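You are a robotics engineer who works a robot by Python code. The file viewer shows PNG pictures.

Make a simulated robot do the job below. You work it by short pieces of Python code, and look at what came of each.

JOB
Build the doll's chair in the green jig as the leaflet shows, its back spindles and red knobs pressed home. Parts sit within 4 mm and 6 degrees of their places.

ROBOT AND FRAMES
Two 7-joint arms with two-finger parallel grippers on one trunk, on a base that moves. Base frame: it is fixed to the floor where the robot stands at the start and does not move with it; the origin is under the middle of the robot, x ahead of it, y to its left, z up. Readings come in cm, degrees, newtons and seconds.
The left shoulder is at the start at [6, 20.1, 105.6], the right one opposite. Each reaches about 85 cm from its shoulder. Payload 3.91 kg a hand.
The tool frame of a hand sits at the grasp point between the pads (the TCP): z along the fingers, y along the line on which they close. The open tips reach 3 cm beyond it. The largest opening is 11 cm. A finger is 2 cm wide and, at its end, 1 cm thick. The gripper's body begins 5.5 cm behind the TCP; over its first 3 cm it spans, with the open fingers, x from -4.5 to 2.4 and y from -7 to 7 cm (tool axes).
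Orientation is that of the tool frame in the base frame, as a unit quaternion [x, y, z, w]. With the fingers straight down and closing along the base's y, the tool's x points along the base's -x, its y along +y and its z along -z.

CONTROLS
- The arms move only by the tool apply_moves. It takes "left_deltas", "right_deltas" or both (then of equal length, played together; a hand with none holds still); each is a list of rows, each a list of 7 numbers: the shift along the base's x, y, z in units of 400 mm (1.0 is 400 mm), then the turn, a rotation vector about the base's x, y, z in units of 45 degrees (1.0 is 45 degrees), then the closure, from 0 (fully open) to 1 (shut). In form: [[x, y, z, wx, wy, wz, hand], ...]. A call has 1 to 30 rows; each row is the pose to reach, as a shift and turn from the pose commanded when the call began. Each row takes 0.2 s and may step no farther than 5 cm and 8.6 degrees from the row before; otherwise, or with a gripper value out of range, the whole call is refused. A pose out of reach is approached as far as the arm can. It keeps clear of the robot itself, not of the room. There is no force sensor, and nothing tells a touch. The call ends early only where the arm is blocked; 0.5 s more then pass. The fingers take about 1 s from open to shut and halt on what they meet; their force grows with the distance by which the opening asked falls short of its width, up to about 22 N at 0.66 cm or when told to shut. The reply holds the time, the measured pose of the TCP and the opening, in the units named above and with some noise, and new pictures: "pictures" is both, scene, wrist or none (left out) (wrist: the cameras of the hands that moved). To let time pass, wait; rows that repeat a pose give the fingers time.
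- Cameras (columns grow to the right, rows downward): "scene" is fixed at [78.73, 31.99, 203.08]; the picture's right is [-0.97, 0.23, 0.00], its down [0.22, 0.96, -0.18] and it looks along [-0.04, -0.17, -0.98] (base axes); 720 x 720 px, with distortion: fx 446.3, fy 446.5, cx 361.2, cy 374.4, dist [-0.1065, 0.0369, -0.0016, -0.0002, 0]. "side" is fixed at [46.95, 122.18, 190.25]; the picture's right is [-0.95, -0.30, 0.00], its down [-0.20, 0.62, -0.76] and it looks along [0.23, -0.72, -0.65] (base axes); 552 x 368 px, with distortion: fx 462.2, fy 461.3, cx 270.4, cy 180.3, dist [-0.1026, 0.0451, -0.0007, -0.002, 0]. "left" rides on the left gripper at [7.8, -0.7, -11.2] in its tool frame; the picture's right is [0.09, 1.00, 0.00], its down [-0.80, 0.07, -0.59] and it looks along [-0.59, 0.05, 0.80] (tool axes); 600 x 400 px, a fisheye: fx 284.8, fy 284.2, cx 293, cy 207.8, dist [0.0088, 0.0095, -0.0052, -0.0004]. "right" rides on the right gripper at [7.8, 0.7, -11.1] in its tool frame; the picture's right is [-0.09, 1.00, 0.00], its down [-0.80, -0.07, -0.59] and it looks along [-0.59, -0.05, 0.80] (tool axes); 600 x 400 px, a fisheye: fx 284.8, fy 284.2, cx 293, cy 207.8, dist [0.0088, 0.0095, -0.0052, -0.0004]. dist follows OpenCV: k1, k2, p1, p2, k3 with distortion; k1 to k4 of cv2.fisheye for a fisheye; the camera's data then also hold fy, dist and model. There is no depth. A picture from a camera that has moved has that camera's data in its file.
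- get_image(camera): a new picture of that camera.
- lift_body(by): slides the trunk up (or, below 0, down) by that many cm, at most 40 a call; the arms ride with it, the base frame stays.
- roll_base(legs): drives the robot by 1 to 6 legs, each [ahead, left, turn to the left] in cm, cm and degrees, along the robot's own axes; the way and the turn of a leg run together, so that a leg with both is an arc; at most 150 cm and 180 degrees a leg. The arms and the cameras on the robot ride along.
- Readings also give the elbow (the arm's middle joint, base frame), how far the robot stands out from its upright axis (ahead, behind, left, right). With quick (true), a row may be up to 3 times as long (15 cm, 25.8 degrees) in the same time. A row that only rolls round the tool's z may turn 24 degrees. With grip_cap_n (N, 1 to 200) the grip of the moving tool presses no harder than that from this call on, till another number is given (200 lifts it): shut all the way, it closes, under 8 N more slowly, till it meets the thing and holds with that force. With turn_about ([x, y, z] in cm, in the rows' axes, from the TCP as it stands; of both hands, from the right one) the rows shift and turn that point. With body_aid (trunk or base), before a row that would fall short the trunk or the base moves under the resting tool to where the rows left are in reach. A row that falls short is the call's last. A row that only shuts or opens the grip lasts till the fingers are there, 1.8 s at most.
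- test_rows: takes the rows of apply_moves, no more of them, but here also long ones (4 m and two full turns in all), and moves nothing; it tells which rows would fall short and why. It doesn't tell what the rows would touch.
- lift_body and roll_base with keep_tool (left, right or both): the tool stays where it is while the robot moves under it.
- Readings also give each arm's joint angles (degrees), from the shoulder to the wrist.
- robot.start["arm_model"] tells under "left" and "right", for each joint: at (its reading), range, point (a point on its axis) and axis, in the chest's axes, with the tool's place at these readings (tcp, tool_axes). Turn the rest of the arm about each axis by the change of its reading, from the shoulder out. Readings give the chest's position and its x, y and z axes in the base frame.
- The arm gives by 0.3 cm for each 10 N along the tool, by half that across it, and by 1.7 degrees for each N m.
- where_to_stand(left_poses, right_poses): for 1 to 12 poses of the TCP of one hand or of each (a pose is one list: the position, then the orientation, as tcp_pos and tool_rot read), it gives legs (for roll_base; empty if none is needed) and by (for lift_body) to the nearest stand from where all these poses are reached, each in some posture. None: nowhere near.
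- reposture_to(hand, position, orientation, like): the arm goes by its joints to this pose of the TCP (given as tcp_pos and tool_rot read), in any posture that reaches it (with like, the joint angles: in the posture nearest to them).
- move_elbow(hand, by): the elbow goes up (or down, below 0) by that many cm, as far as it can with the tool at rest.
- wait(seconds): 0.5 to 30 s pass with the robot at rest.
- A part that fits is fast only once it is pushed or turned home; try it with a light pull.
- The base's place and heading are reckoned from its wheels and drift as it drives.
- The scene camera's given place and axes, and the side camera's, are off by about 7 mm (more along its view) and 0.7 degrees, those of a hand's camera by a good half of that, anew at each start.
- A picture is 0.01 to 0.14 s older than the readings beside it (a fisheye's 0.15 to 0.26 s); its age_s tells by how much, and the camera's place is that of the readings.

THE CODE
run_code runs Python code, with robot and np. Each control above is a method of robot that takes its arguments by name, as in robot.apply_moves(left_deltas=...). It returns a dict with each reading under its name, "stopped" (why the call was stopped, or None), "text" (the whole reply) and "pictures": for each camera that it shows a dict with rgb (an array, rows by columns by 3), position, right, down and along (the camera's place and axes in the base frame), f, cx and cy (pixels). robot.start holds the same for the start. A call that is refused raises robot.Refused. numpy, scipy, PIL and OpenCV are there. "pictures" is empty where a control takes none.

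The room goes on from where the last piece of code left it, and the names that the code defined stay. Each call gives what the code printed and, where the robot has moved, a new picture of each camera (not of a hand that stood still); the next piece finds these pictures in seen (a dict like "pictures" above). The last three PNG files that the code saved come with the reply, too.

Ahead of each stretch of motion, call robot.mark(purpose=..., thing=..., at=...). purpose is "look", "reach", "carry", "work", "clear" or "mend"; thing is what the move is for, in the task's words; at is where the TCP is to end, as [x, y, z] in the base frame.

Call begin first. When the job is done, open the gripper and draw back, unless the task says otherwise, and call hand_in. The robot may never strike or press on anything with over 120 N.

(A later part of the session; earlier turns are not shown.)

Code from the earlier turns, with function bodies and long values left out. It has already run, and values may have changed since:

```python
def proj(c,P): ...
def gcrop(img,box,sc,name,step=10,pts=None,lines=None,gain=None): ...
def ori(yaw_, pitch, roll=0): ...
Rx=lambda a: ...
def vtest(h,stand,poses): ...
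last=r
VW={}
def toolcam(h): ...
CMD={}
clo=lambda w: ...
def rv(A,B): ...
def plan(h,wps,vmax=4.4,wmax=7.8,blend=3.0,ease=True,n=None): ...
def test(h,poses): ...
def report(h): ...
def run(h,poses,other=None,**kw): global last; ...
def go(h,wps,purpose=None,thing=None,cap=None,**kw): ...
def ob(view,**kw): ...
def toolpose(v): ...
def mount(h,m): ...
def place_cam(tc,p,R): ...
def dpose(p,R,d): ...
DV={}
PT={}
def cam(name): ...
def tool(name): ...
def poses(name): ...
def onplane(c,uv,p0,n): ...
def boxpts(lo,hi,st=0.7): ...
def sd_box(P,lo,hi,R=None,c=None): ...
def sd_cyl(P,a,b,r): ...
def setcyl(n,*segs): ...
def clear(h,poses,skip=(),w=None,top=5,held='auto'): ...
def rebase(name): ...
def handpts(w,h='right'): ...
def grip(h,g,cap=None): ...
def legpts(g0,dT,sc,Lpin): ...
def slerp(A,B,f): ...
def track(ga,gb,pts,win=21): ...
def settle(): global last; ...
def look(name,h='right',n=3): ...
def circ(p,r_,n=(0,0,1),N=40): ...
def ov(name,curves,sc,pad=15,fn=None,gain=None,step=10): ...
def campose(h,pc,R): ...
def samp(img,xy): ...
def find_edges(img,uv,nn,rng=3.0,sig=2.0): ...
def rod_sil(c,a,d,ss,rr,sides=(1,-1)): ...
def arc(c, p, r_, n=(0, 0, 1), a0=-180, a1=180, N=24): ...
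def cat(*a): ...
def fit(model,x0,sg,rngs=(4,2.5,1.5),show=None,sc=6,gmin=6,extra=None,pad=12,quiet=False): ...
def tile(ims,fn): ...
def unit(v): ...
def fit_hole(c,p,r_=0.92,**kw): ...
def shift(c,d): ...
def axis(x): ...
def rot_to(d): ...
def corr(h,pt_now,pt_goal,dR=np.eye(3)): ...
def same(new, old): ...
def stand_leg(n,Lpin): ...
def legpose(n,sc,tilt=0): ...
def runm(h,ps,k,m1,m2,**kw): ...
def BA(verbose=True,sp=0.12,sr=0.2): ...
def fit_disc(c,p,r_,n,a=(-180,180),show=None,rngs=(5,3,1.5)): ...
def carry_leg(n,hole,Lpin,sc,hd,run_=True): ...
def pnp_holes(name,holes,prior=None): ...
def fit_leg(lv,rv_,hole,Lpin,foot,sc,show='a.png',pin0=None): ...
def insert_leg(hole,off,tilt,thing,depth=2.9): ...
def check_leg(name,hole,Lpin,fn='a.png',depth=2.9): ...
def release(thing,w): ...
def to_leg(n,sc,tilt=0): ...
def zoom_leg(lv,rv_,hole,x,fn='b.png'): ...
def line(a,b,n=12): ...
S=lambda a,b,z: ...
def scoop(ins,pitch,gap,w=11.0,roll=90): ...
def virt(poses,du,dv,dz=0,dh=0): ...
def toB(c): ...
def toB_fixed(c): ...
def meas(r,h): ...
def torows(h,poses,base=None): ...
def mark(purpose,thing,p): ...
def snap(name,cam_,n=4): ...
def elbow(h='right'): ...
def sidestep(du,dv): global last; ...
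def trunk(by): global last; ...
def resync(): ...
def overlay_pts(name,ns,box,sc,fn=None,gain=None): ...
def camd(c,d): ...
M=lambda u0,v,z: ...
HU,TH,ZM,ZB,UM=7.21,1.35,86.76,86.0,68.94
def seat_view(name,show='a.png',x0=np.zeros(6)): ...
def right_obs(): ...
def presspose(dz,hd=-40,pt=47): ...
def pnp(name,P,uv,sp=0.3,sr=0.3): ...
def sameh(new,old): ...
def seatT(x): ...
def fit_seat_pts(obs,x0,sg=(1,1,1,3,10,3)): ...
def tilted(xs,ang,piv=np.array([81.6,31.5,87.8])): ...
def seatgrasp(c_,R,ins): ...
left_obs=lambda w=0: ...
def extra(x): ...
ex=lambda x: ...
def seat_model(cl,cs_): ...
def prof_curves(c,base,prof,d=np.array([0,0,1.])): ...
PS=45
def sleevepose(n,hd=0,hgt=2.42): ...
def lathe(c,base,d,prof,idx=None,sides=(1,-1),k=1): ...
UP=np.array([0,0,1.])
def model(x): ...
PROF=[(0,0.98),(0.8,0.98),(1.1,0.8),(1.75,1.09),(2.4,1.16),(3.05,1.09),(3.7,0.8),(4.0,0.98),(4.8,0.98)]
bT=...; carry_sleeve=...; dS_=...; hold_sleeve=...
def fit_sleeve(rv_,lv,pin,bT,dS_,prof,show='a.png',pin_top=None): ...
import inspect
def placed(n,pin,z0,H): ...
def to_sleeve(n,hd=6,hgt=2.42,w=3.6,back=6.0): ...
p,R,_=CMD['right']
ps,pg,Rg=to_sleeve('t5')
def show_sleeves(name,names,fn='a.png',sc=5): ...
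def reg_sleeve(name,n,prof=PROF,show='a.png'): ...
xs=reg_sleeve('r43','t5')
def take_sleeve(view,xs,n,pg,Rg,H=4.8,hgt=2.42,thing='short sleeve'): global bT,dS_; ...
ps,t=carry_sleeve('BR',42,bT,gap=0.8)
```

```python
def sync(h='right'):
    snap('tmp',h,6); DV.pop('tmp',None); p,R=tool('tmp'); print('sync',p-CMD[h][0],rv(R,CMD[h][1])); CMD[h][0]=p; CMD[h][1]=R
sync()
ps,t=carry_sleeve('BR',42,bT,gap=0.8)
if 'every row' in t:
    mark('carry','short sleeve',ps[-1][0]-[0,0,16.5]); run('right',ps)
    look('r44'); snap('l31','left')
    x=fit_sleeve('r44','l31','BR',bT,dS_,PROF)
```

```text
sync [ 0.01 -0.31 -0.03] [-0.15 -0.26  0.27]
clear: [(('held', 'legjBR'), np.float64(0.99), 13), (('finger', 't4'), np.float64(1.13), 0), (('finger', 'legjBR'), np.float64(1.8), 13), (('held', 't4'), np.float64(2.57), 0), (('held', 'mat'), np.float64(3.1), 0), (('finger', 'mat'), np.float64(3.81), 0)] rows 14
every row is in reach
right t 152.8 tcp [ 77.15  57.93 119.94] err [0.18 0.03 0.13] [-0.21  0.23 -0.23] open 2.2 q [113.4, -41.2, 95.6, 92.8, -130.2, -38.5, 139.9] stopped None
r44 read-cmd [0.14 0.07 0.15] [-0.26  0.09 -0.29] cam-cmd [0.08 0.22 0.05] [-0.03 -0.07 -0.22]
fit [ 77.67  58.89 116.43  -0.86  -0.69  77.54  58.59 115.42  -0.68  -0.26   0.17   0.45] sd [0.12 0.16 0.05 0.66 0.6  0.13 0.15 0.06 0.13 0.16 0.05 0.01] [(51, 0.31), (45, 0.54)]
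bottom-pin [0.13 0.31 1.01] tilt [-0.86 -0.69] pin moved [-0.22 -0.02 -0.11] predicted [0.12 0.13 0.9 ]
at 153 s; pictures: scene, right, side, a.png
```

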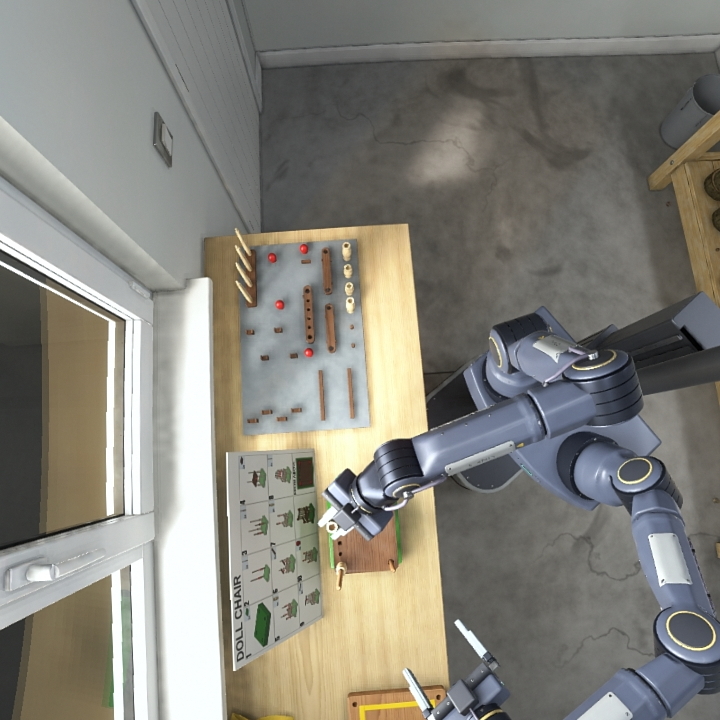

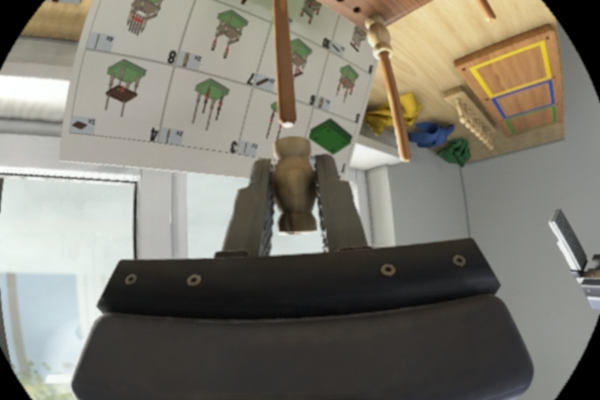

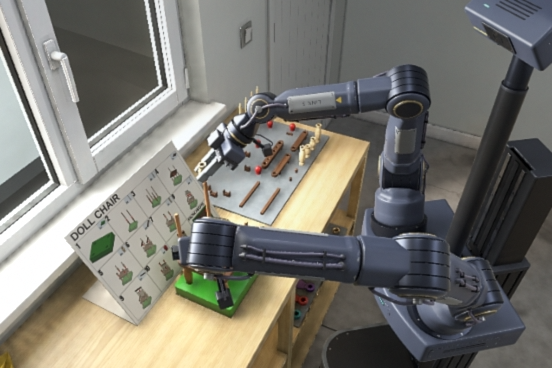

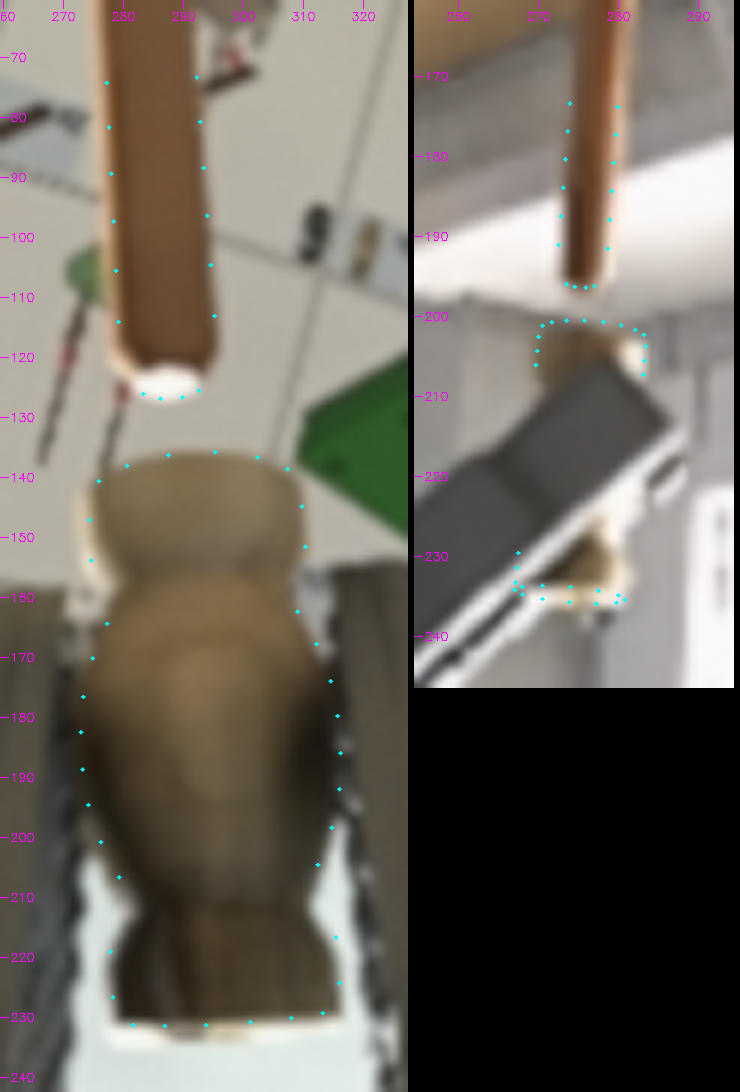

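```python
def thread(x,off=None,depth=2.6,k=0.7):
    off=x[:2]-x[5:7] if off is None else np.array(off)
    bnow=np.r_[x[5:7]+off,x[2]]
    pg,Rg=corr('right',bnow,x[5:8]+[0,0,0.35],rot_to(axis(k*x[3:5])))
    ps=plan('right',[(pg,Rg)],vmax=1.0)+[(pg+[0,0,-0.3],Rg,1.0)]+[(pg+[0,0,-d],Rg,1.0) for d in np.linspace(0.3,depth+0.35,4)[1:]]
    run('right',ps); return x[7]-depth
def check_thread(rn,ln,pin):
    look(rn); snap(ln,'left'); u=proj(sameh(ln,'l21'),PT['p'+pin][None])[0]
    tile([gcrop(VW[rn]['rgb'],(255,60,335,255),5,None),gcrop(VW[ln]['rgb'],(u[0]-28,u[1]-55,u[0]+28,u[1]+45),9,None)],'a.png')
bz=thread(x,(0.07,0.29))
check_thread('r45','l32','BR')
p,R,_=CMD['right']; ps=plan('right',[(p+[0,0,99.75-bz],R)],vmax=2.5); clear('right',ps,w=2.3,top=7); print(test('right',ps))
```

```text
right t 155.4 tcp [ 77.11  57.56 116.18] err [ 0.17 -0.08 -0.04] [-0.29  0.21 -0.23] open 2.2 q [116.0, -40.8, 100.1, 97.3, -127.3, -33.2, 135.5] stopped None
r45 read-cmd [ 0.17 -0.09 -0.03] [-0.29  0.21 -0.23] cam-cmd [ 0.11  0.17 -0.03] [-0.14 -0.05 -0.2 ]
clear: [(('held', 'legjBR'), np.float64(-1.57), 1), (('held', 'seatP'), np.float64(-0.02), 6), (('finger', 'legjBR'), np.float64(0.54), 1), (('finger', 'seatP'), np.float64(0.68), 6), (('body', 'legjBR'), np.float64(1.18), 4), (('body', 'legjFR'), np.float64(1.24), 6), (('finger', 'legjFR'), np.float64(4.49), 6)] rows 7
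every row is in reach
at 156 s; pictures: scene, right, side, a.png
```

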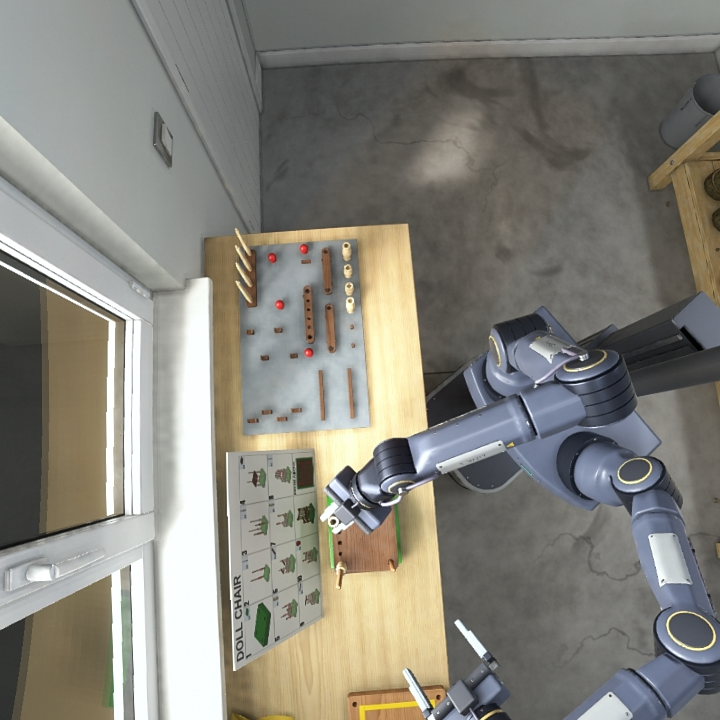

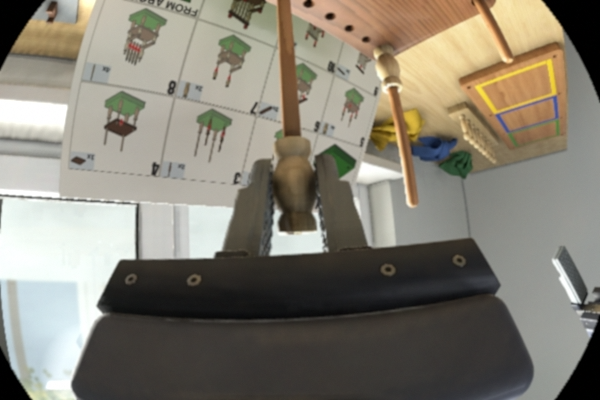

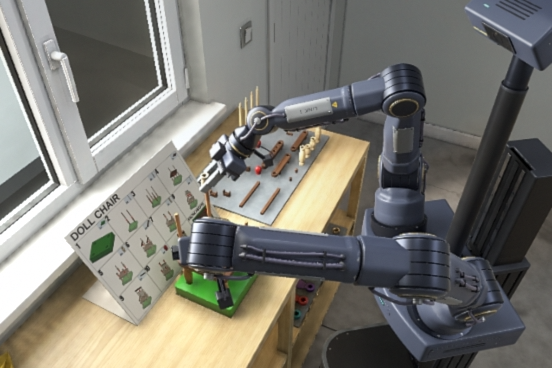

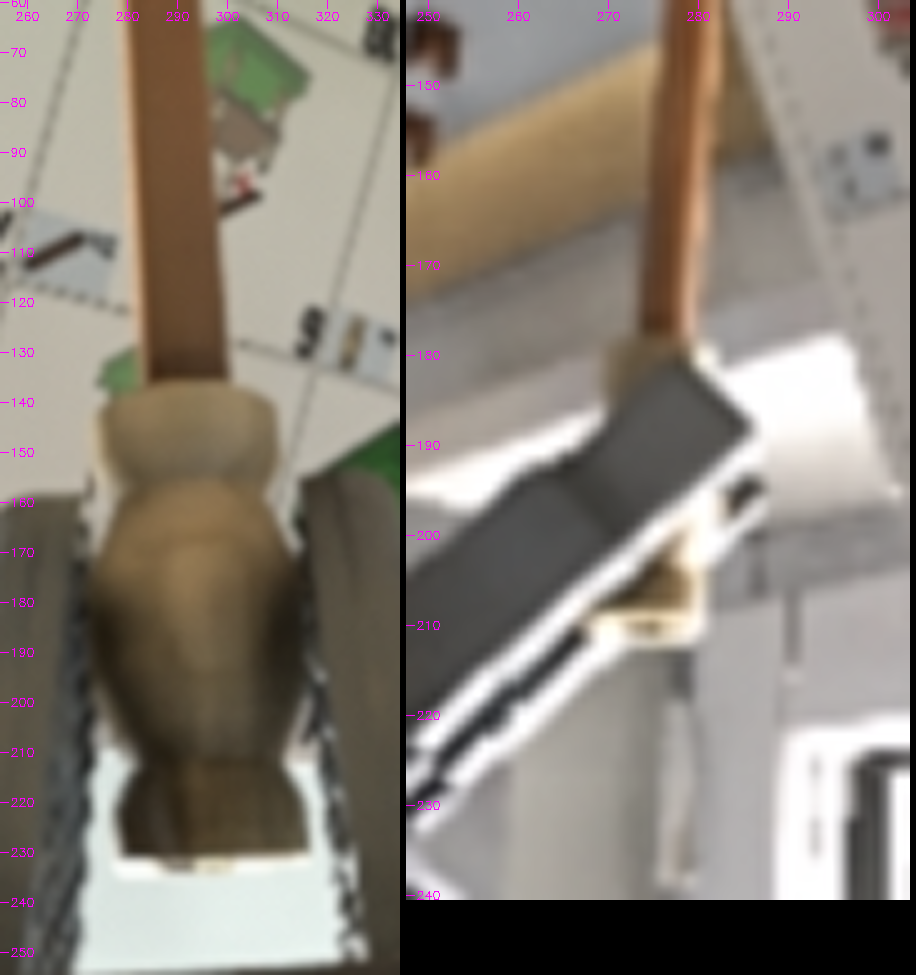

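```python
ok=run('right',ps)
if ok and abs(last['right_opening']-2.2)<0.1:
    release('short sleeve',3.6); snap('r46','right')
    placed('sBR','BR',99.6,4.8)
    ps,pg,Rg=to_sleeve('t3')
    gcrop(VW['r46']['rgb'],(225,60,365,275),4,'b.png')
```

```text
right t 157.8 tcp [ 77.07  57.52 103.26] err [ 0.14 -0.12  0.11] [-0.29  0.21 -0.23] open 2.2 q [129.3, -48.4, 114.6, 107.6, -83.7, -22.9, 92.9] stopped None
right t 158.6 tcp [ 77.11  57.53 103.29] err [ 0.18 -0.11  0.14] [-0.39  0.16 -0.27] open 3.6 q [129.3, -48.4, 114.6, 107.5, -84.2, -22.9, 93.4] stopped None
clear: [(('finger', 'sBR'), np.float64(0.47), 0), (('finger', 'legjBR'), np.float64(1.19), 0), (('body', 'legjFR'), np.float64(1.28), 0), (('finger', 'seatP'), np.float64(1.46), 0), (('finger', 't4'), np.float64(1.67), 16), (('finger', 't2'), np.float64(1.81), 16), (('finger', 't3'), np.float64(1.86), 16)] rows 17
every row is in reach
at 159 s; pictures: scene, right, side, b.png
```

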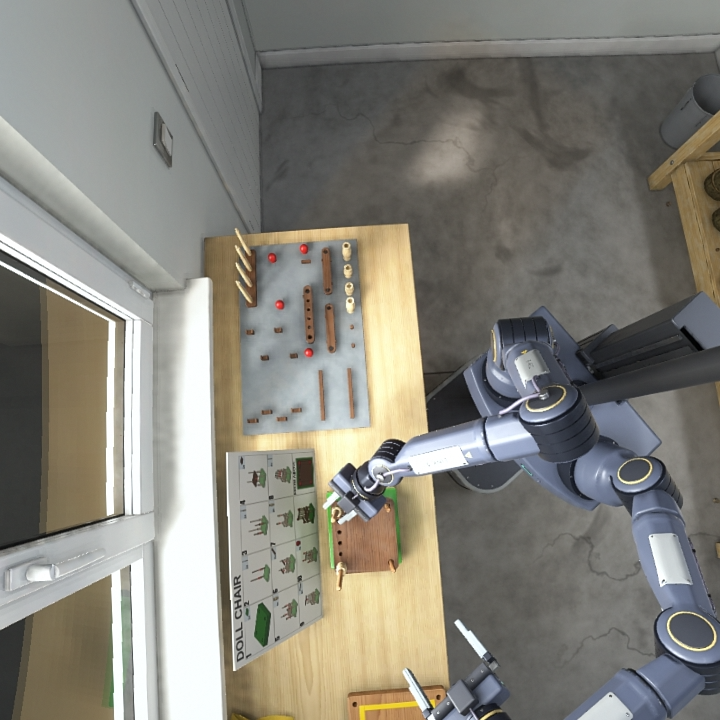

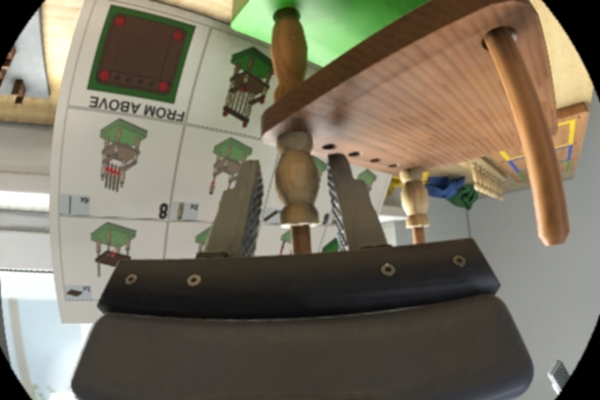

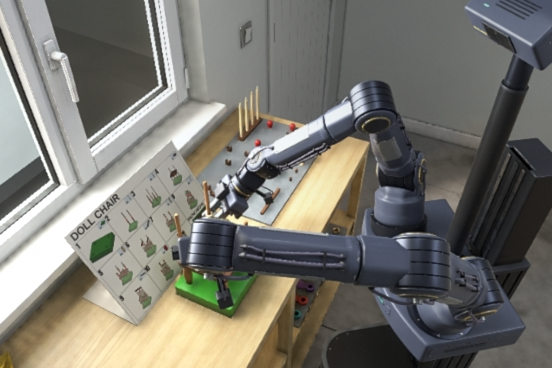

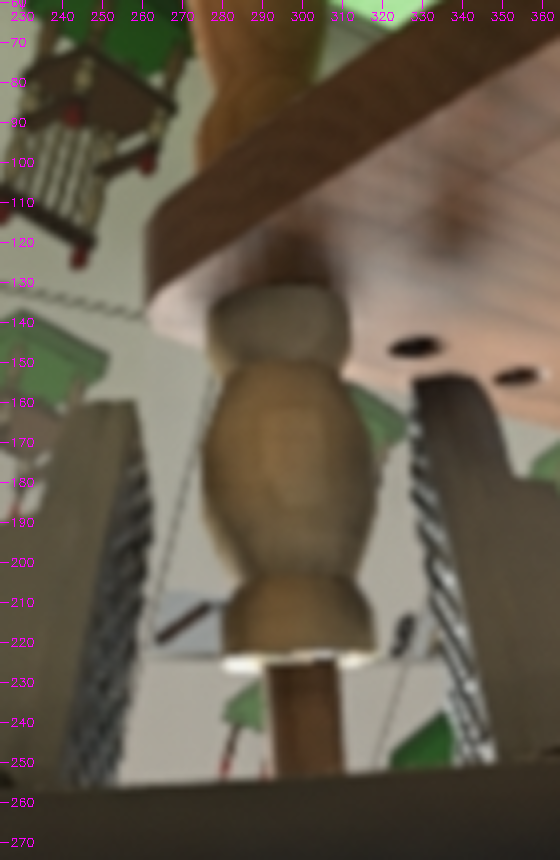

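```python
mark('reach','short sleeve',pg); run('right',ps); look('r47'); xs=reg_sleeve('r47','t3')
```

```text
right t 162.6 tcp [68.34  3.06 94.86] err [ 0.24 -0.23 -0.06] [ 0.24  0.11 -0.24] open 3.6 q [104.4, 13.9, 17.4, 126.0, -82.8, -33.5, 28.9] stopped None
r47 read-cmd [ 0.15 -0.32 -0.12] [ 0.24  0.11 -0.24] cam-cmd [ 0.2  -0.04 -0.07] [ 0.2   0.02 -0.24]
fit [ 0.01  0.37 -0.06] sd [0.08 0.01 0.03] [(43, 0.44)]
at 163 s; pictures: scene, right, side, a.png
```

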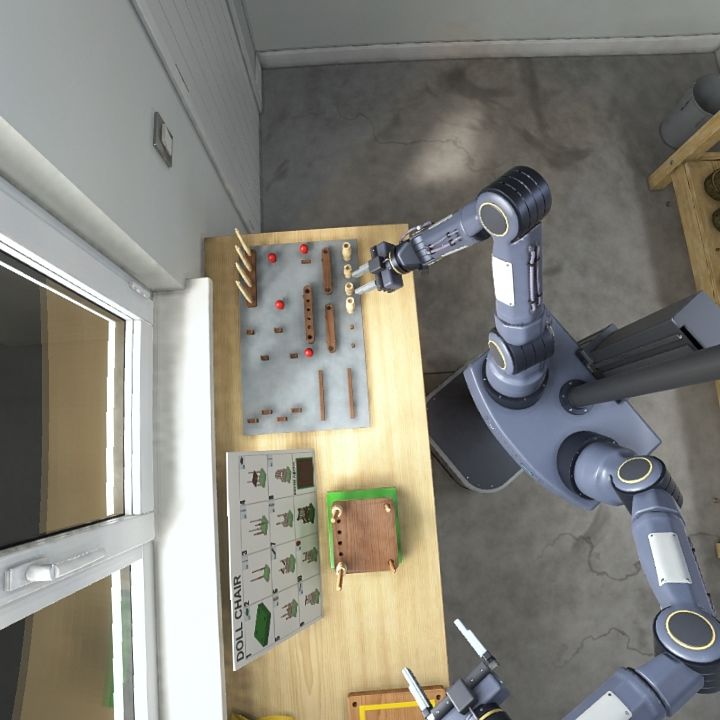

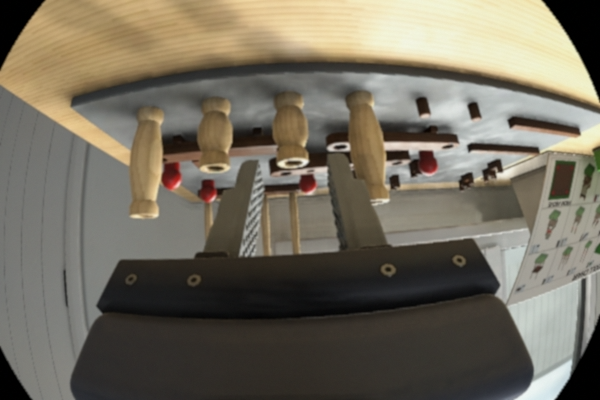

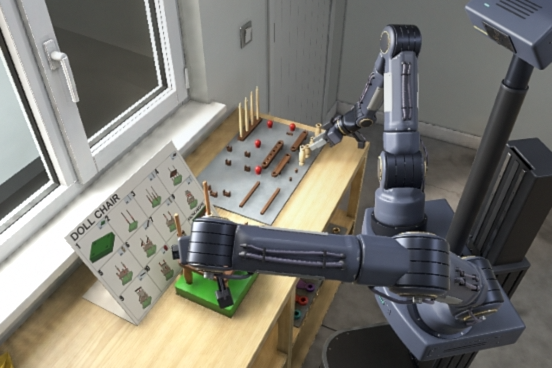

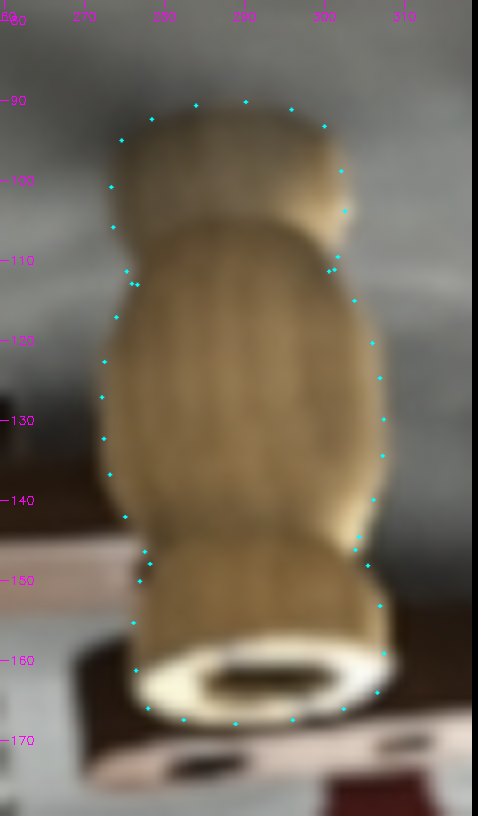

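```python
take_sleeve('r47',xs,'t3',pg,Rg); print(last['right_opening']); sync()
def carry_sleeve(pin,hd,bT,gap=1.0,zb=99.5):
    Rp=ori(hd,PS,180); phov=PT['p'+pin]+[0,0,gap]-Rp@bT; p0,R0g=CMD['right'][:2]; zt=max(phov[2]+2,113)
    um=min(71,phov[0]+1)
    wps=[(p0+[0,0,5],R0g),(p0+[1,4,13],slerp(R0g,Rp,0.2)),((um,44,zt-0.5),slerp(R0g,Rp,0.7)),(phov+[-1,-3,2],Rp),(phov,Rp)]
    ps=plan('right',wps,blend=2.5); clear('right',ps[1:],w=2.3,top=6); pe=phov+[0,0,zb-PT['p'+pin][2]-gap]
    t=test('right',ps+[(pe,Rp,1)]); print(t)
    sv=list(CMD['right']); CMD['right']=list(ps[-1]); clear('right',plan('right',[(pe,Rp)]),w=2.3,top=6); CMD['right']=sv
    return ps,t
ps,t=carry_sleeve('FL',52,bT,gap=0.8)
```

```text
clear: [(('finger', 't2'), np.float64(0.47), 3), (('finger', 't3'), np.float64(0.48), 3), (('finger', 'mat'), np.float64(0.65), 3), (('finger', 't4'), np.float64(0.93), 3)] rows 4
right t 165.0 tcp [71.22  3.35 90.33] err [-0.04 -0.27  0.09] [-0.29  0.25 -0.21] open 3.6 q [98.7, 24.1, 17.3, 122.0, -68.4, -29.8, 14.1] stopped None
right t 166.0 tcp [71.24  3.26 90.38] err [-0.03 -0.36  0.14] [-0.32  0.4   0.41] open 2.18 q [99.0, 24.1, 17.4, 121.6, -70.0, -29.8, 15.2] stopped None
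2.18
sync [-0.05 -0.27  0.11] [-0.33  0.32  0.36]
clear: [(('held', 'legjFL'), np.float64(0.74), 17), (('finger', 't4'), np.float64(1.33), 1), (('finger', 'legjFL'), np.float64(1.59), 17), (('finger', 't2'), np.float64(1.62), 0), (('held', 't4'), np.float64(1.93), 1), (('held', 't2'), np.float64(2.64), 0)] rows 18
every row is in reach
clear: [(('held', 'legjFL'), np.float64(-1.67), 1), (('held', 'seatP'), np.float64(-0.18), 2), (('finger', 'seatP'), np.float64(0.53), 2), (('finger', 'legjFL'), np.float64(0.59), 0), (('body', 'legjFR'), np.float64(2.05), 2), (('body', 'legjFL'), np.float64(3.55), 2)] rows 3
at 166 s; pictures: scene, right, side
```

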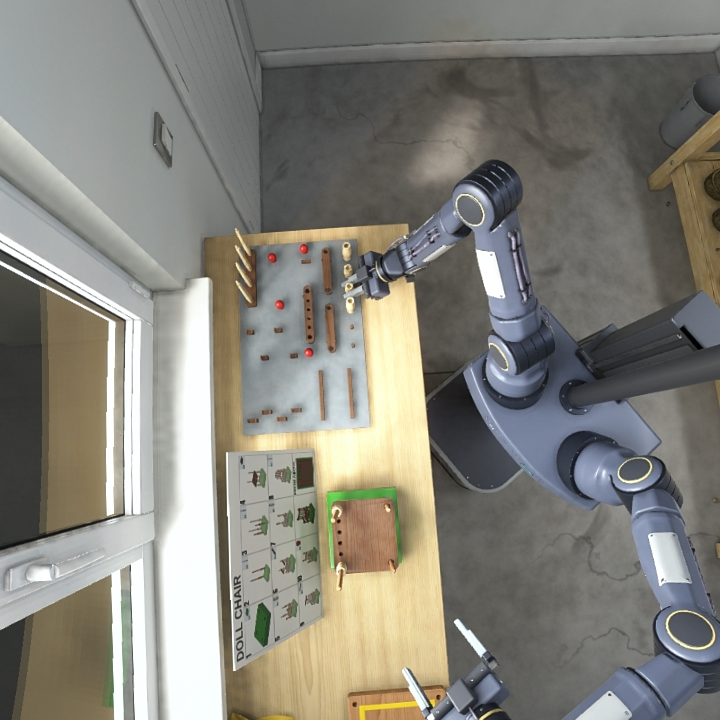

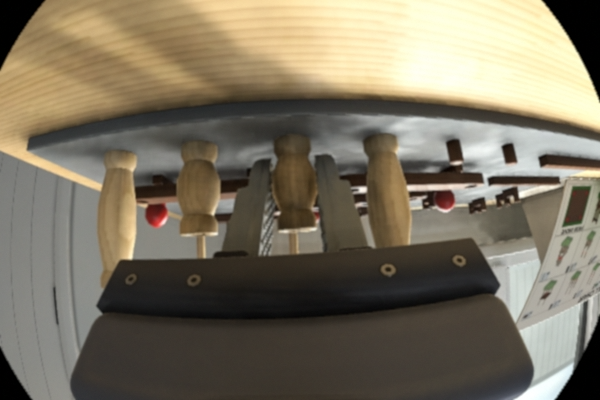

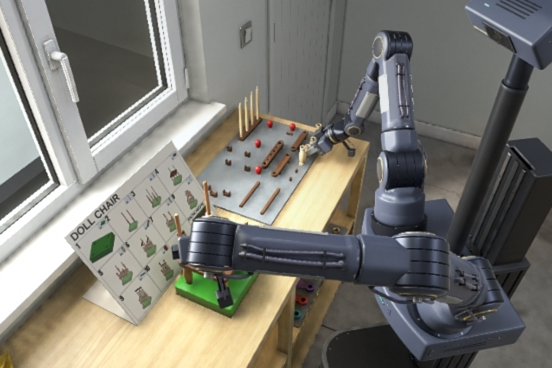

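```python
def carry_sleeve(pin,hd,bT,gap=1.0,zb=99.5,lift=7.5):
    Rp=ori(hd,PS,180); phov=PT['p'+pin]+[0,0,gap]-Rp@bT; p0,R0g=CMD['right'][:2]; zt=max(phov[2]+2,113)
    um=min(71,phov[0]+1)
    wps=[(p0+[0,0,lift],R0g),(p0+[0,4,14],slerp(R0g,Rp,0.2)),((um,44,zt-0.5),slerp(R0g,Rp,0.7)),(phov+[-1,-3,2],Rp),(phov,Rp)]
    ps=plan('right',wps,blend=2.5); clear('right',ps[1:],w=2.3,top=6); pe=phov+[0,0,zb-PT['p'+pin][2]-gap]
    t=test('right',ps+[(pe,Rp,1)]); print(t)
    sv=list(CMD['right']); CMD['right']=list(ps[-1]); clear('right',plan('right',[(pe,Rp)]),w=2.3,top=6); CMD['right']=sv
    return ps,t
ps,t=carry_sleeve('FL',46,bT,gap=0.8)
if 'every row' in t:
    mark('carry','short sleeve',ps[-1][0]-[0,0,7.5]); run('right',ps)
    look('r48'); snap('l33','left')
    x=fit_sleeve('r48','l33','FL',bT,dS_,PROF)
```

```text
clear: [(('held', 'legjFL'), np.float64(0.74), 18), (('finger', 't2'), np.float64(1.31), 0), (('finger', 'legjFL'), np.float64(1.59), 18), (('finger', 't4'), np.float64(1.66), 1), (('held', 't2'), np.float64(2.31), 0), (('held', 't4'), np.float64(2.61), 1)] rows 19
every row is in reach
clear: [(('held', 'legjFL'), np.float64(-1.67), 1), (('held', 'seatP'), np.float64(-0.18), 2), (('finger', 'seatP'), np.float64(0.53), 2), (('finger', 'legjFL'), np.float64(0.59), 0), (('body', 'legjFR'), np.float64(2.64), 2), (('body', 'legjFL'), np.float64(3.56), 2)] rows 3
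right t 171.2 tcp [ 65.91  70.1  110.58] err [-0.08  0.12  0.09] [ 0.07  0.12 -0.37] open 2.18 q [102.4, -66.5, 96.5, 99.5, -102.0, -36.0, 137.2] stopped None
r48 read-cmd [-0.11  0.09  0.11] [ 0.09  0.13 -0.13] cam-cmd [-0.26  0.19  0.21] [ 0.15 -0.03 -0.23]
fit [ 66.58  70.69 107.16  -0.49   0.19  66.61  70.68 106.07  -0.1   -0.27   0.08   0.44] sd [0.08 0.11 0.09 0.48 0.46 0.08 0.11 0.1  0.09 0.12 0.09 0.01] [(47, 0.38), (41, 0.35)]
bottom-pin [-0.03  0.01  1.09] tilt [-0.49  0.19] pin moved [-0.11 -0.06 -0.15] predicted [-0.19  0.15  0.96]
at 172 s; pictures: scene, right, side, a.png
```

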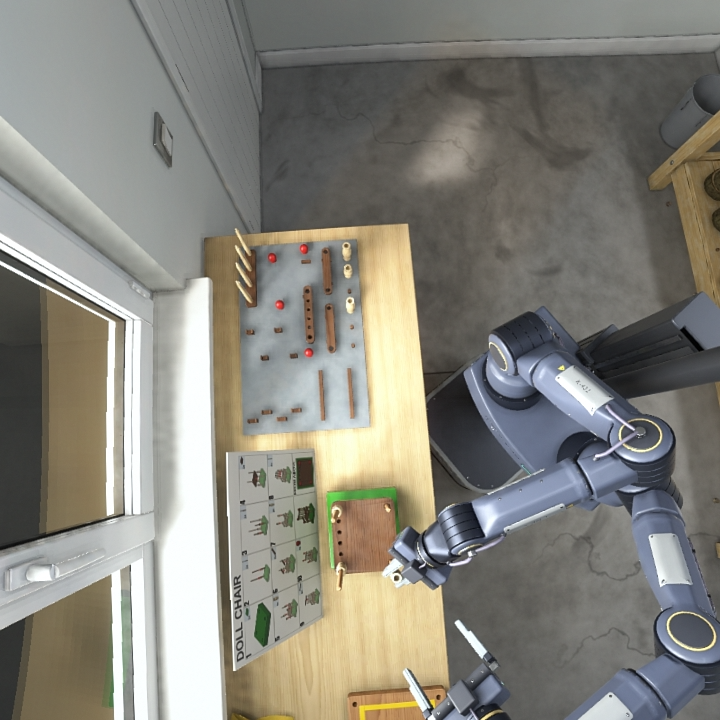

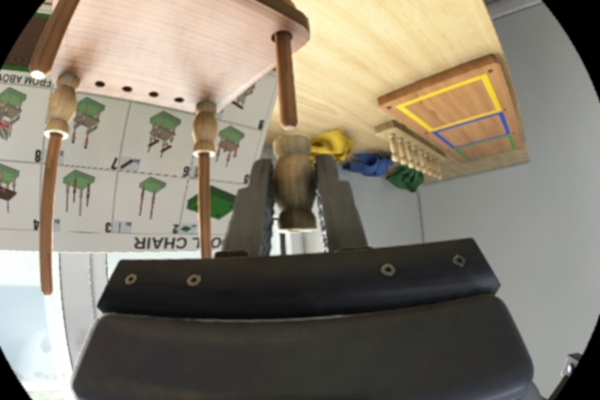

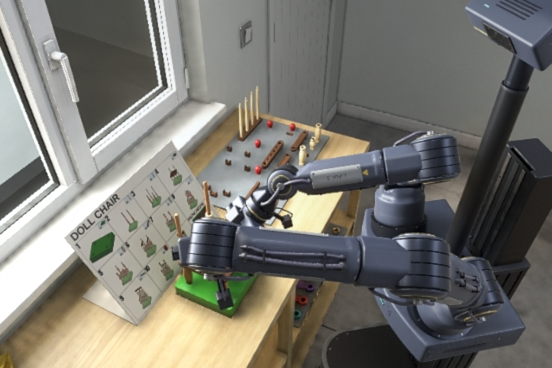

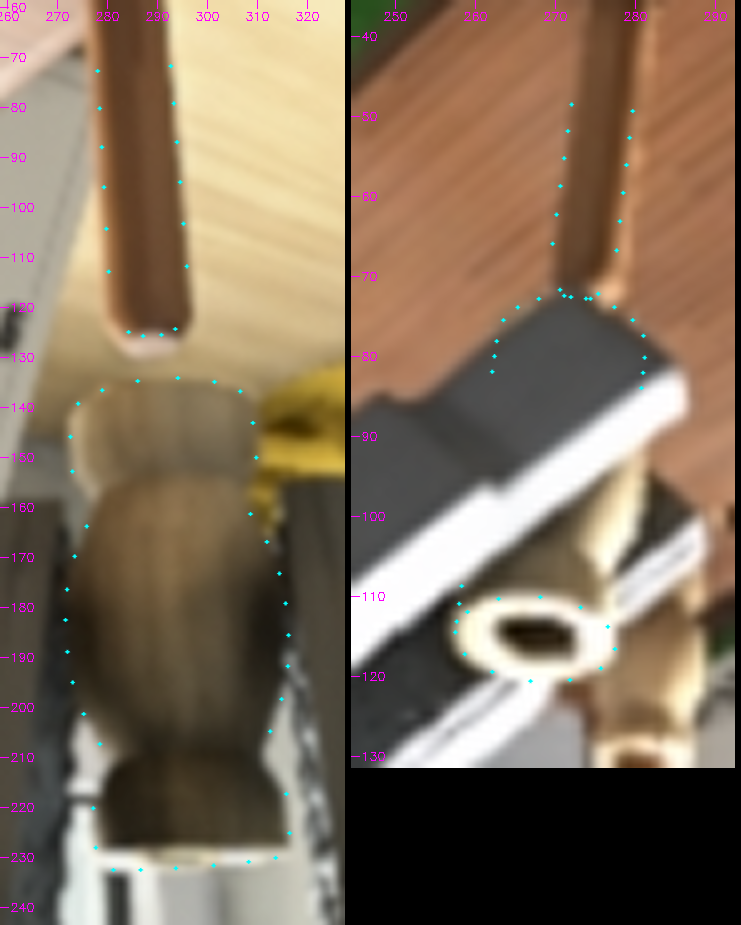

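```python
bz=thread(x,(-0.07,0.02))
check_thread('r49','l34','FL')
p,R,_=CMD['right']; ps=plan('right',[(p+[0,0,99.6-bz],R)],vmax=2.0); clear('right',ps,w=2.3,top=7); print(test('right',ps))
```

```text
right t 173.3 tcp [ 66.17  70.03 106.83] err [0.1  0.08 0.02] [-0.04 -0.21 -0.13] open 2.18 q [104.9, -66.5, 102.6, 102.3, -94.9, -30.2, 129.4] stopped None
r49 read-cmd [0.09 0.07 0.04] [-0.04 -0.21 -0.13] cam-cmd [-0.1   0.05 -0.03] [-0.03 -0.45 -0.35]
clear: [(('held', 'legjFL'), np.float64(-1.62), 0), (('held', 'seatP'), np.float64(-0.22), 2), (('finger', 'seatP'), np.float64(0.48), 2), (('finger', 'legjFL'), np.float64(0.54), 1), (('body', 'legjFR'), np.float64(2.53), 2), (('body', 'legjFL'), np.float64(3.49), 2), (('body', 'seatP'), np.float64(5.49), 2)] rows 3
every row is in reach
at 174 s; pictures: scene, right, side, a.png
```

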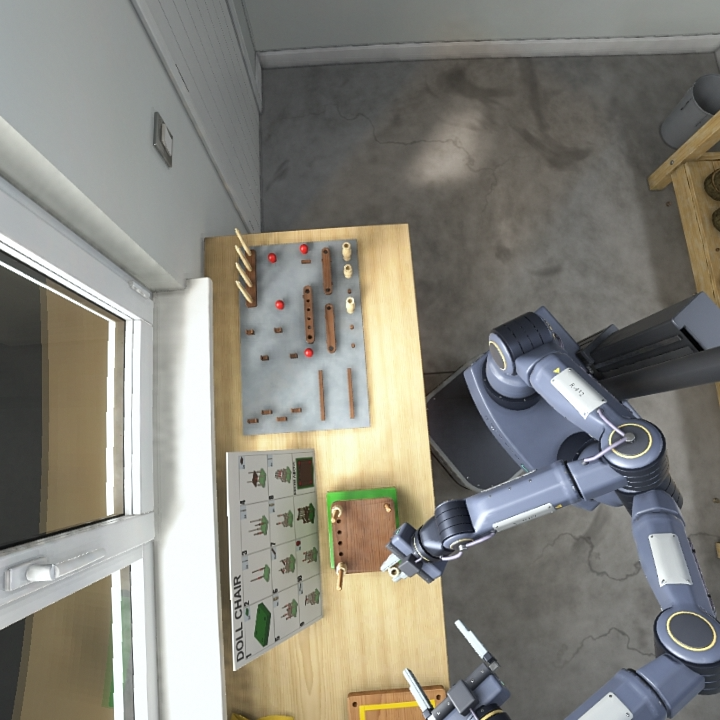

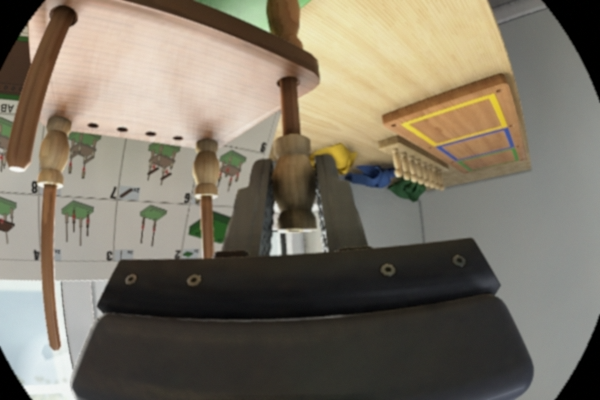

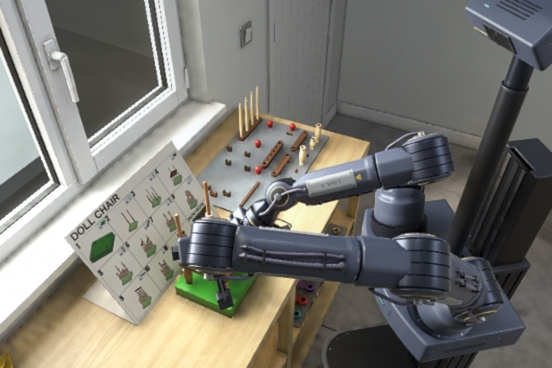

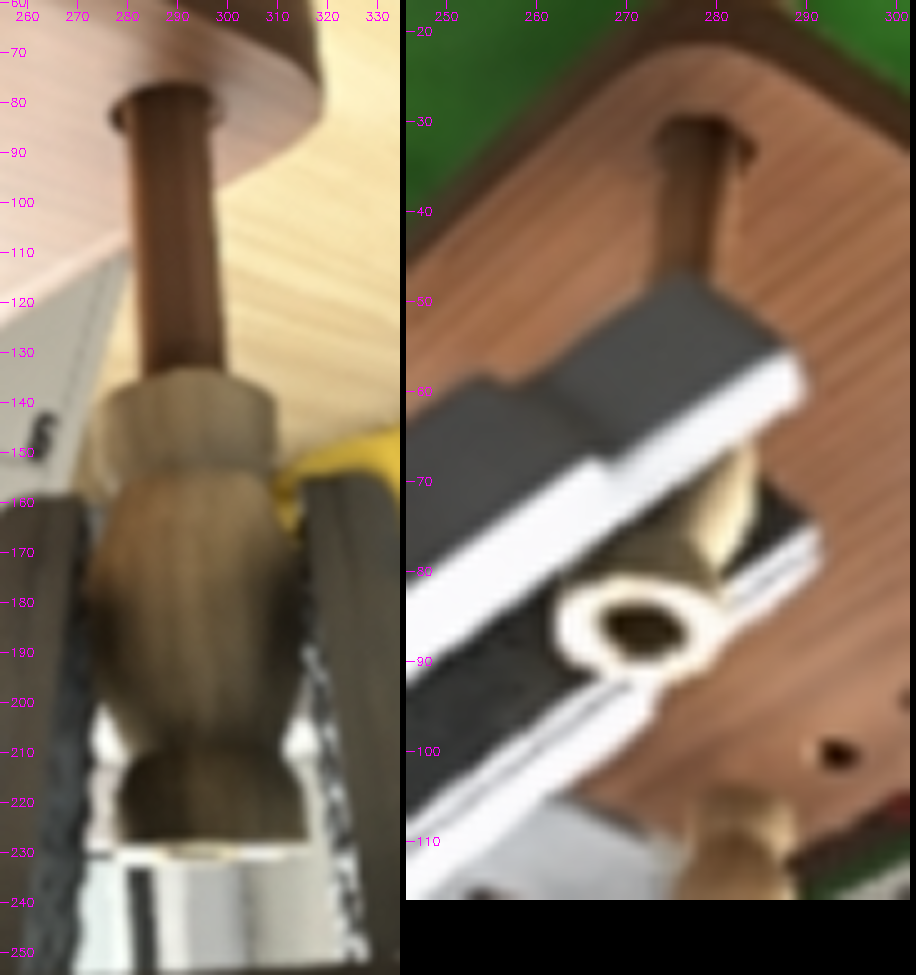

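```python
OFFM=np.array([0.05,0.35,-0.05])
def to_sleeve(n,hd=6,hgt=2.42,w=3.6,back=6.0,um=63):
    p0,R0_,g=CMD['right']; hz=unit(R0_[:,2]*[1,1,0]); pg,Rg=sleevepose(n,hd,hgt); ph=pg-4.5*Rg[:,2]+[0,0,1.5]-OFFM
    p1=p0-hz*3+[0,0,3.3]; p2=p0-hz*back+[0,0,9]
    wps=[(p1,R0_),(p2,R0_),((um,42,max(p2[2]-3,108)),slerp(R0_,Rg,0.45)),(ph+[-2,3,4],slerp(R0_,Rg,0.95)),(ph,Rg,clo(w))]
    ps=plan('right',wps,blend=2.5); clear('right',ps,w=w,top=7,held=None); t=test('right',ps+[(pg,Rg,clo(w))]); print(t); return ps,pg,Rg,t
ok=run('right',ps)
if ok and abs(last['right_opening']-2.2)<0.1:
    release('short sleeve',3.6); snap('r50','right')
    placed('sFL','FL',99.5,4.8)
    ps,pg,Rg,t=to_sleeve('t2',back=5)
    gcrop(VW['r50']['rgb'],(225,60,365,275),4,'b.png')
```

```text
right t 174.8 tcp [ 65.96  69.94 103.07] err [-0.11 -0.01  0.13] [-0.01 -0.32 -0.39] open 2.18 q [107.4, -68.1, 107.6, 104.4, -84.0, -26.5, 119.2] stopped None
right t 176.2 tcp [ 65.92  69.93 103.02] err [-0.15 -0.03  0.08] [-0.04  0.2  -0.28] open 3.58 q [107.5, -68.0, 107.6, 104.3, -84.8, -26.9, 120.0] stopped None
clear: [(('finger', 'sFL'), np.float64(0.56), 0), (('finger', 't1'), np.float64(0.77), 19), (('finger', 'legjFL'), np.float64(1.18), 0), (('finger', 'seatP'), np.float64(1.28), 0), (('finger', 't2'), np.float64(1.79), 19), (('finger', 'legjFR'), np.float64(2.14), 4), (('body', 'legjFR'), np.float64(2.56), 0)] rows 20
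every row is in reach
at 176 s; pictures: scene, right, side, b.png
```

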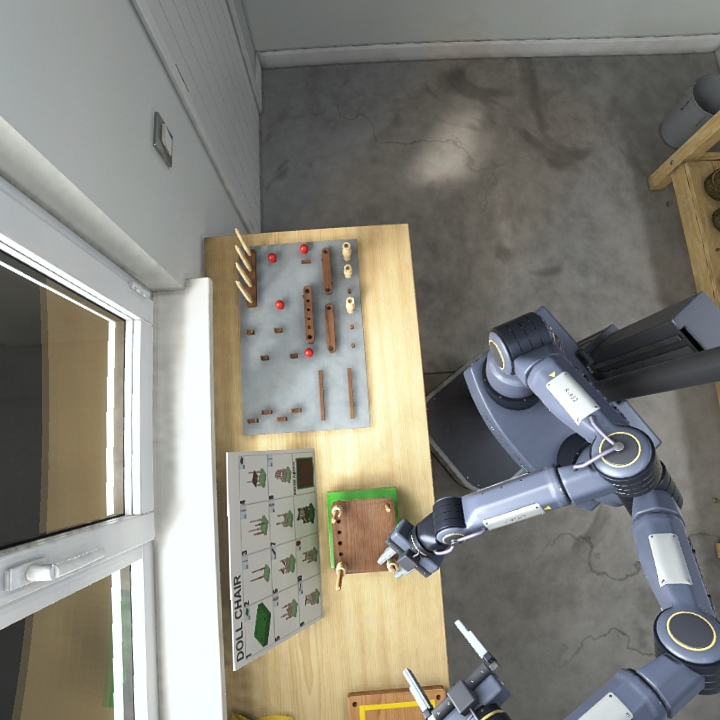

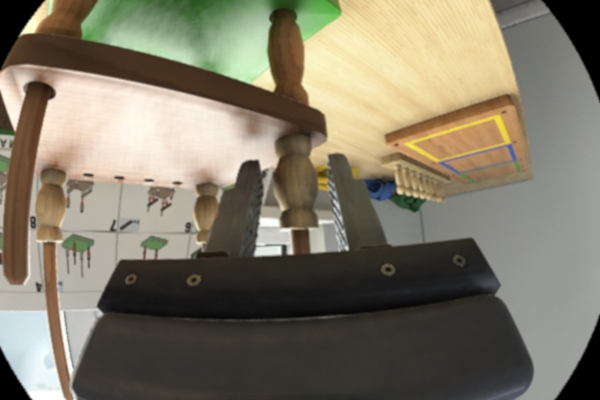

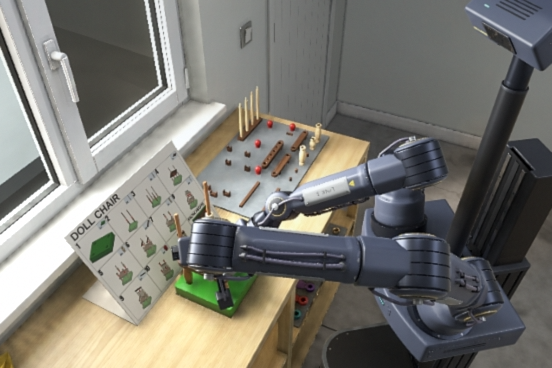

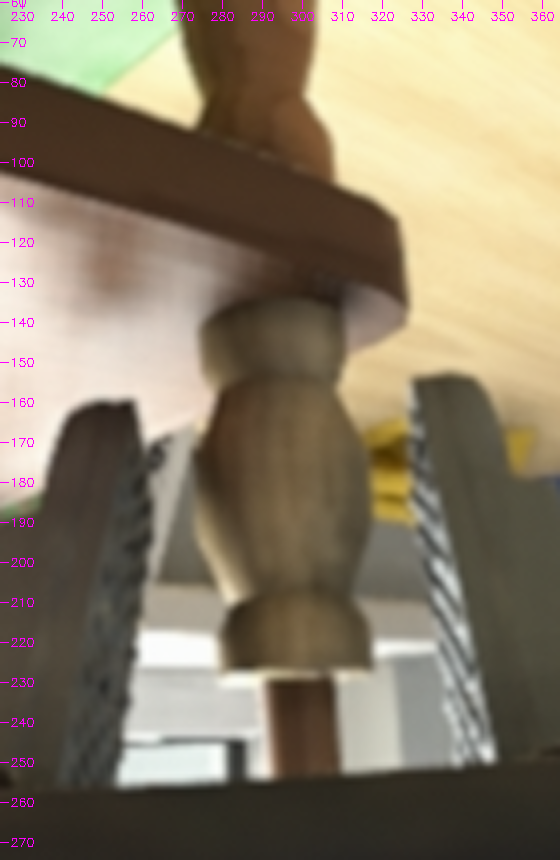

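```python
mark('reach','short sleeve',pg); run('right',ps); look('r51')
def reg_sleeve(name,n,prof=PROF,show='a.png'):
    c=cam(name); b=PT[n]*[1,1,0]+[0,0,ZM]; H=prof[-1][0]; m=len(prof)-1
    def model(x):
        c2=shift(c,x[:3]); return [(c2,cat(lathe(c2,b,UP,prof,range(m),k=2),arc(c2,b,0.98,UP,-60,60,6),arc(c2,b+H*UP,0.98,UP,110,250,6)))]
    x=fit(model,OFFM,[.2,.4,.2],show=show,sc=8,rngs=(5,3,2,1.5)); return x
xs=reg_sleeve('r51','t2')
```

```text
right t 182.2 tcp [68.08 -2.07 95.06] err [-0.01  0.04  0.09] [ 0.3  -0.29 -0.25] open 3.58 q [-32.2, -31.5, -112.8, 118.0, -121.3, -15.4, 54.4] stopped None
r51 read-cmd [0.02 0.05 0.08] [ 0.3  -0.29 -0.25] cam-cmd [-0.1   0.22  0.3 ] [ 0.15 -0.38 -0.33]
fit [ 0.08  0.35 -0.01] sd [0.08 0.01 0.04] [(41, 0.53)]
at 183 s; pictures: scene, right, side, a.png
```

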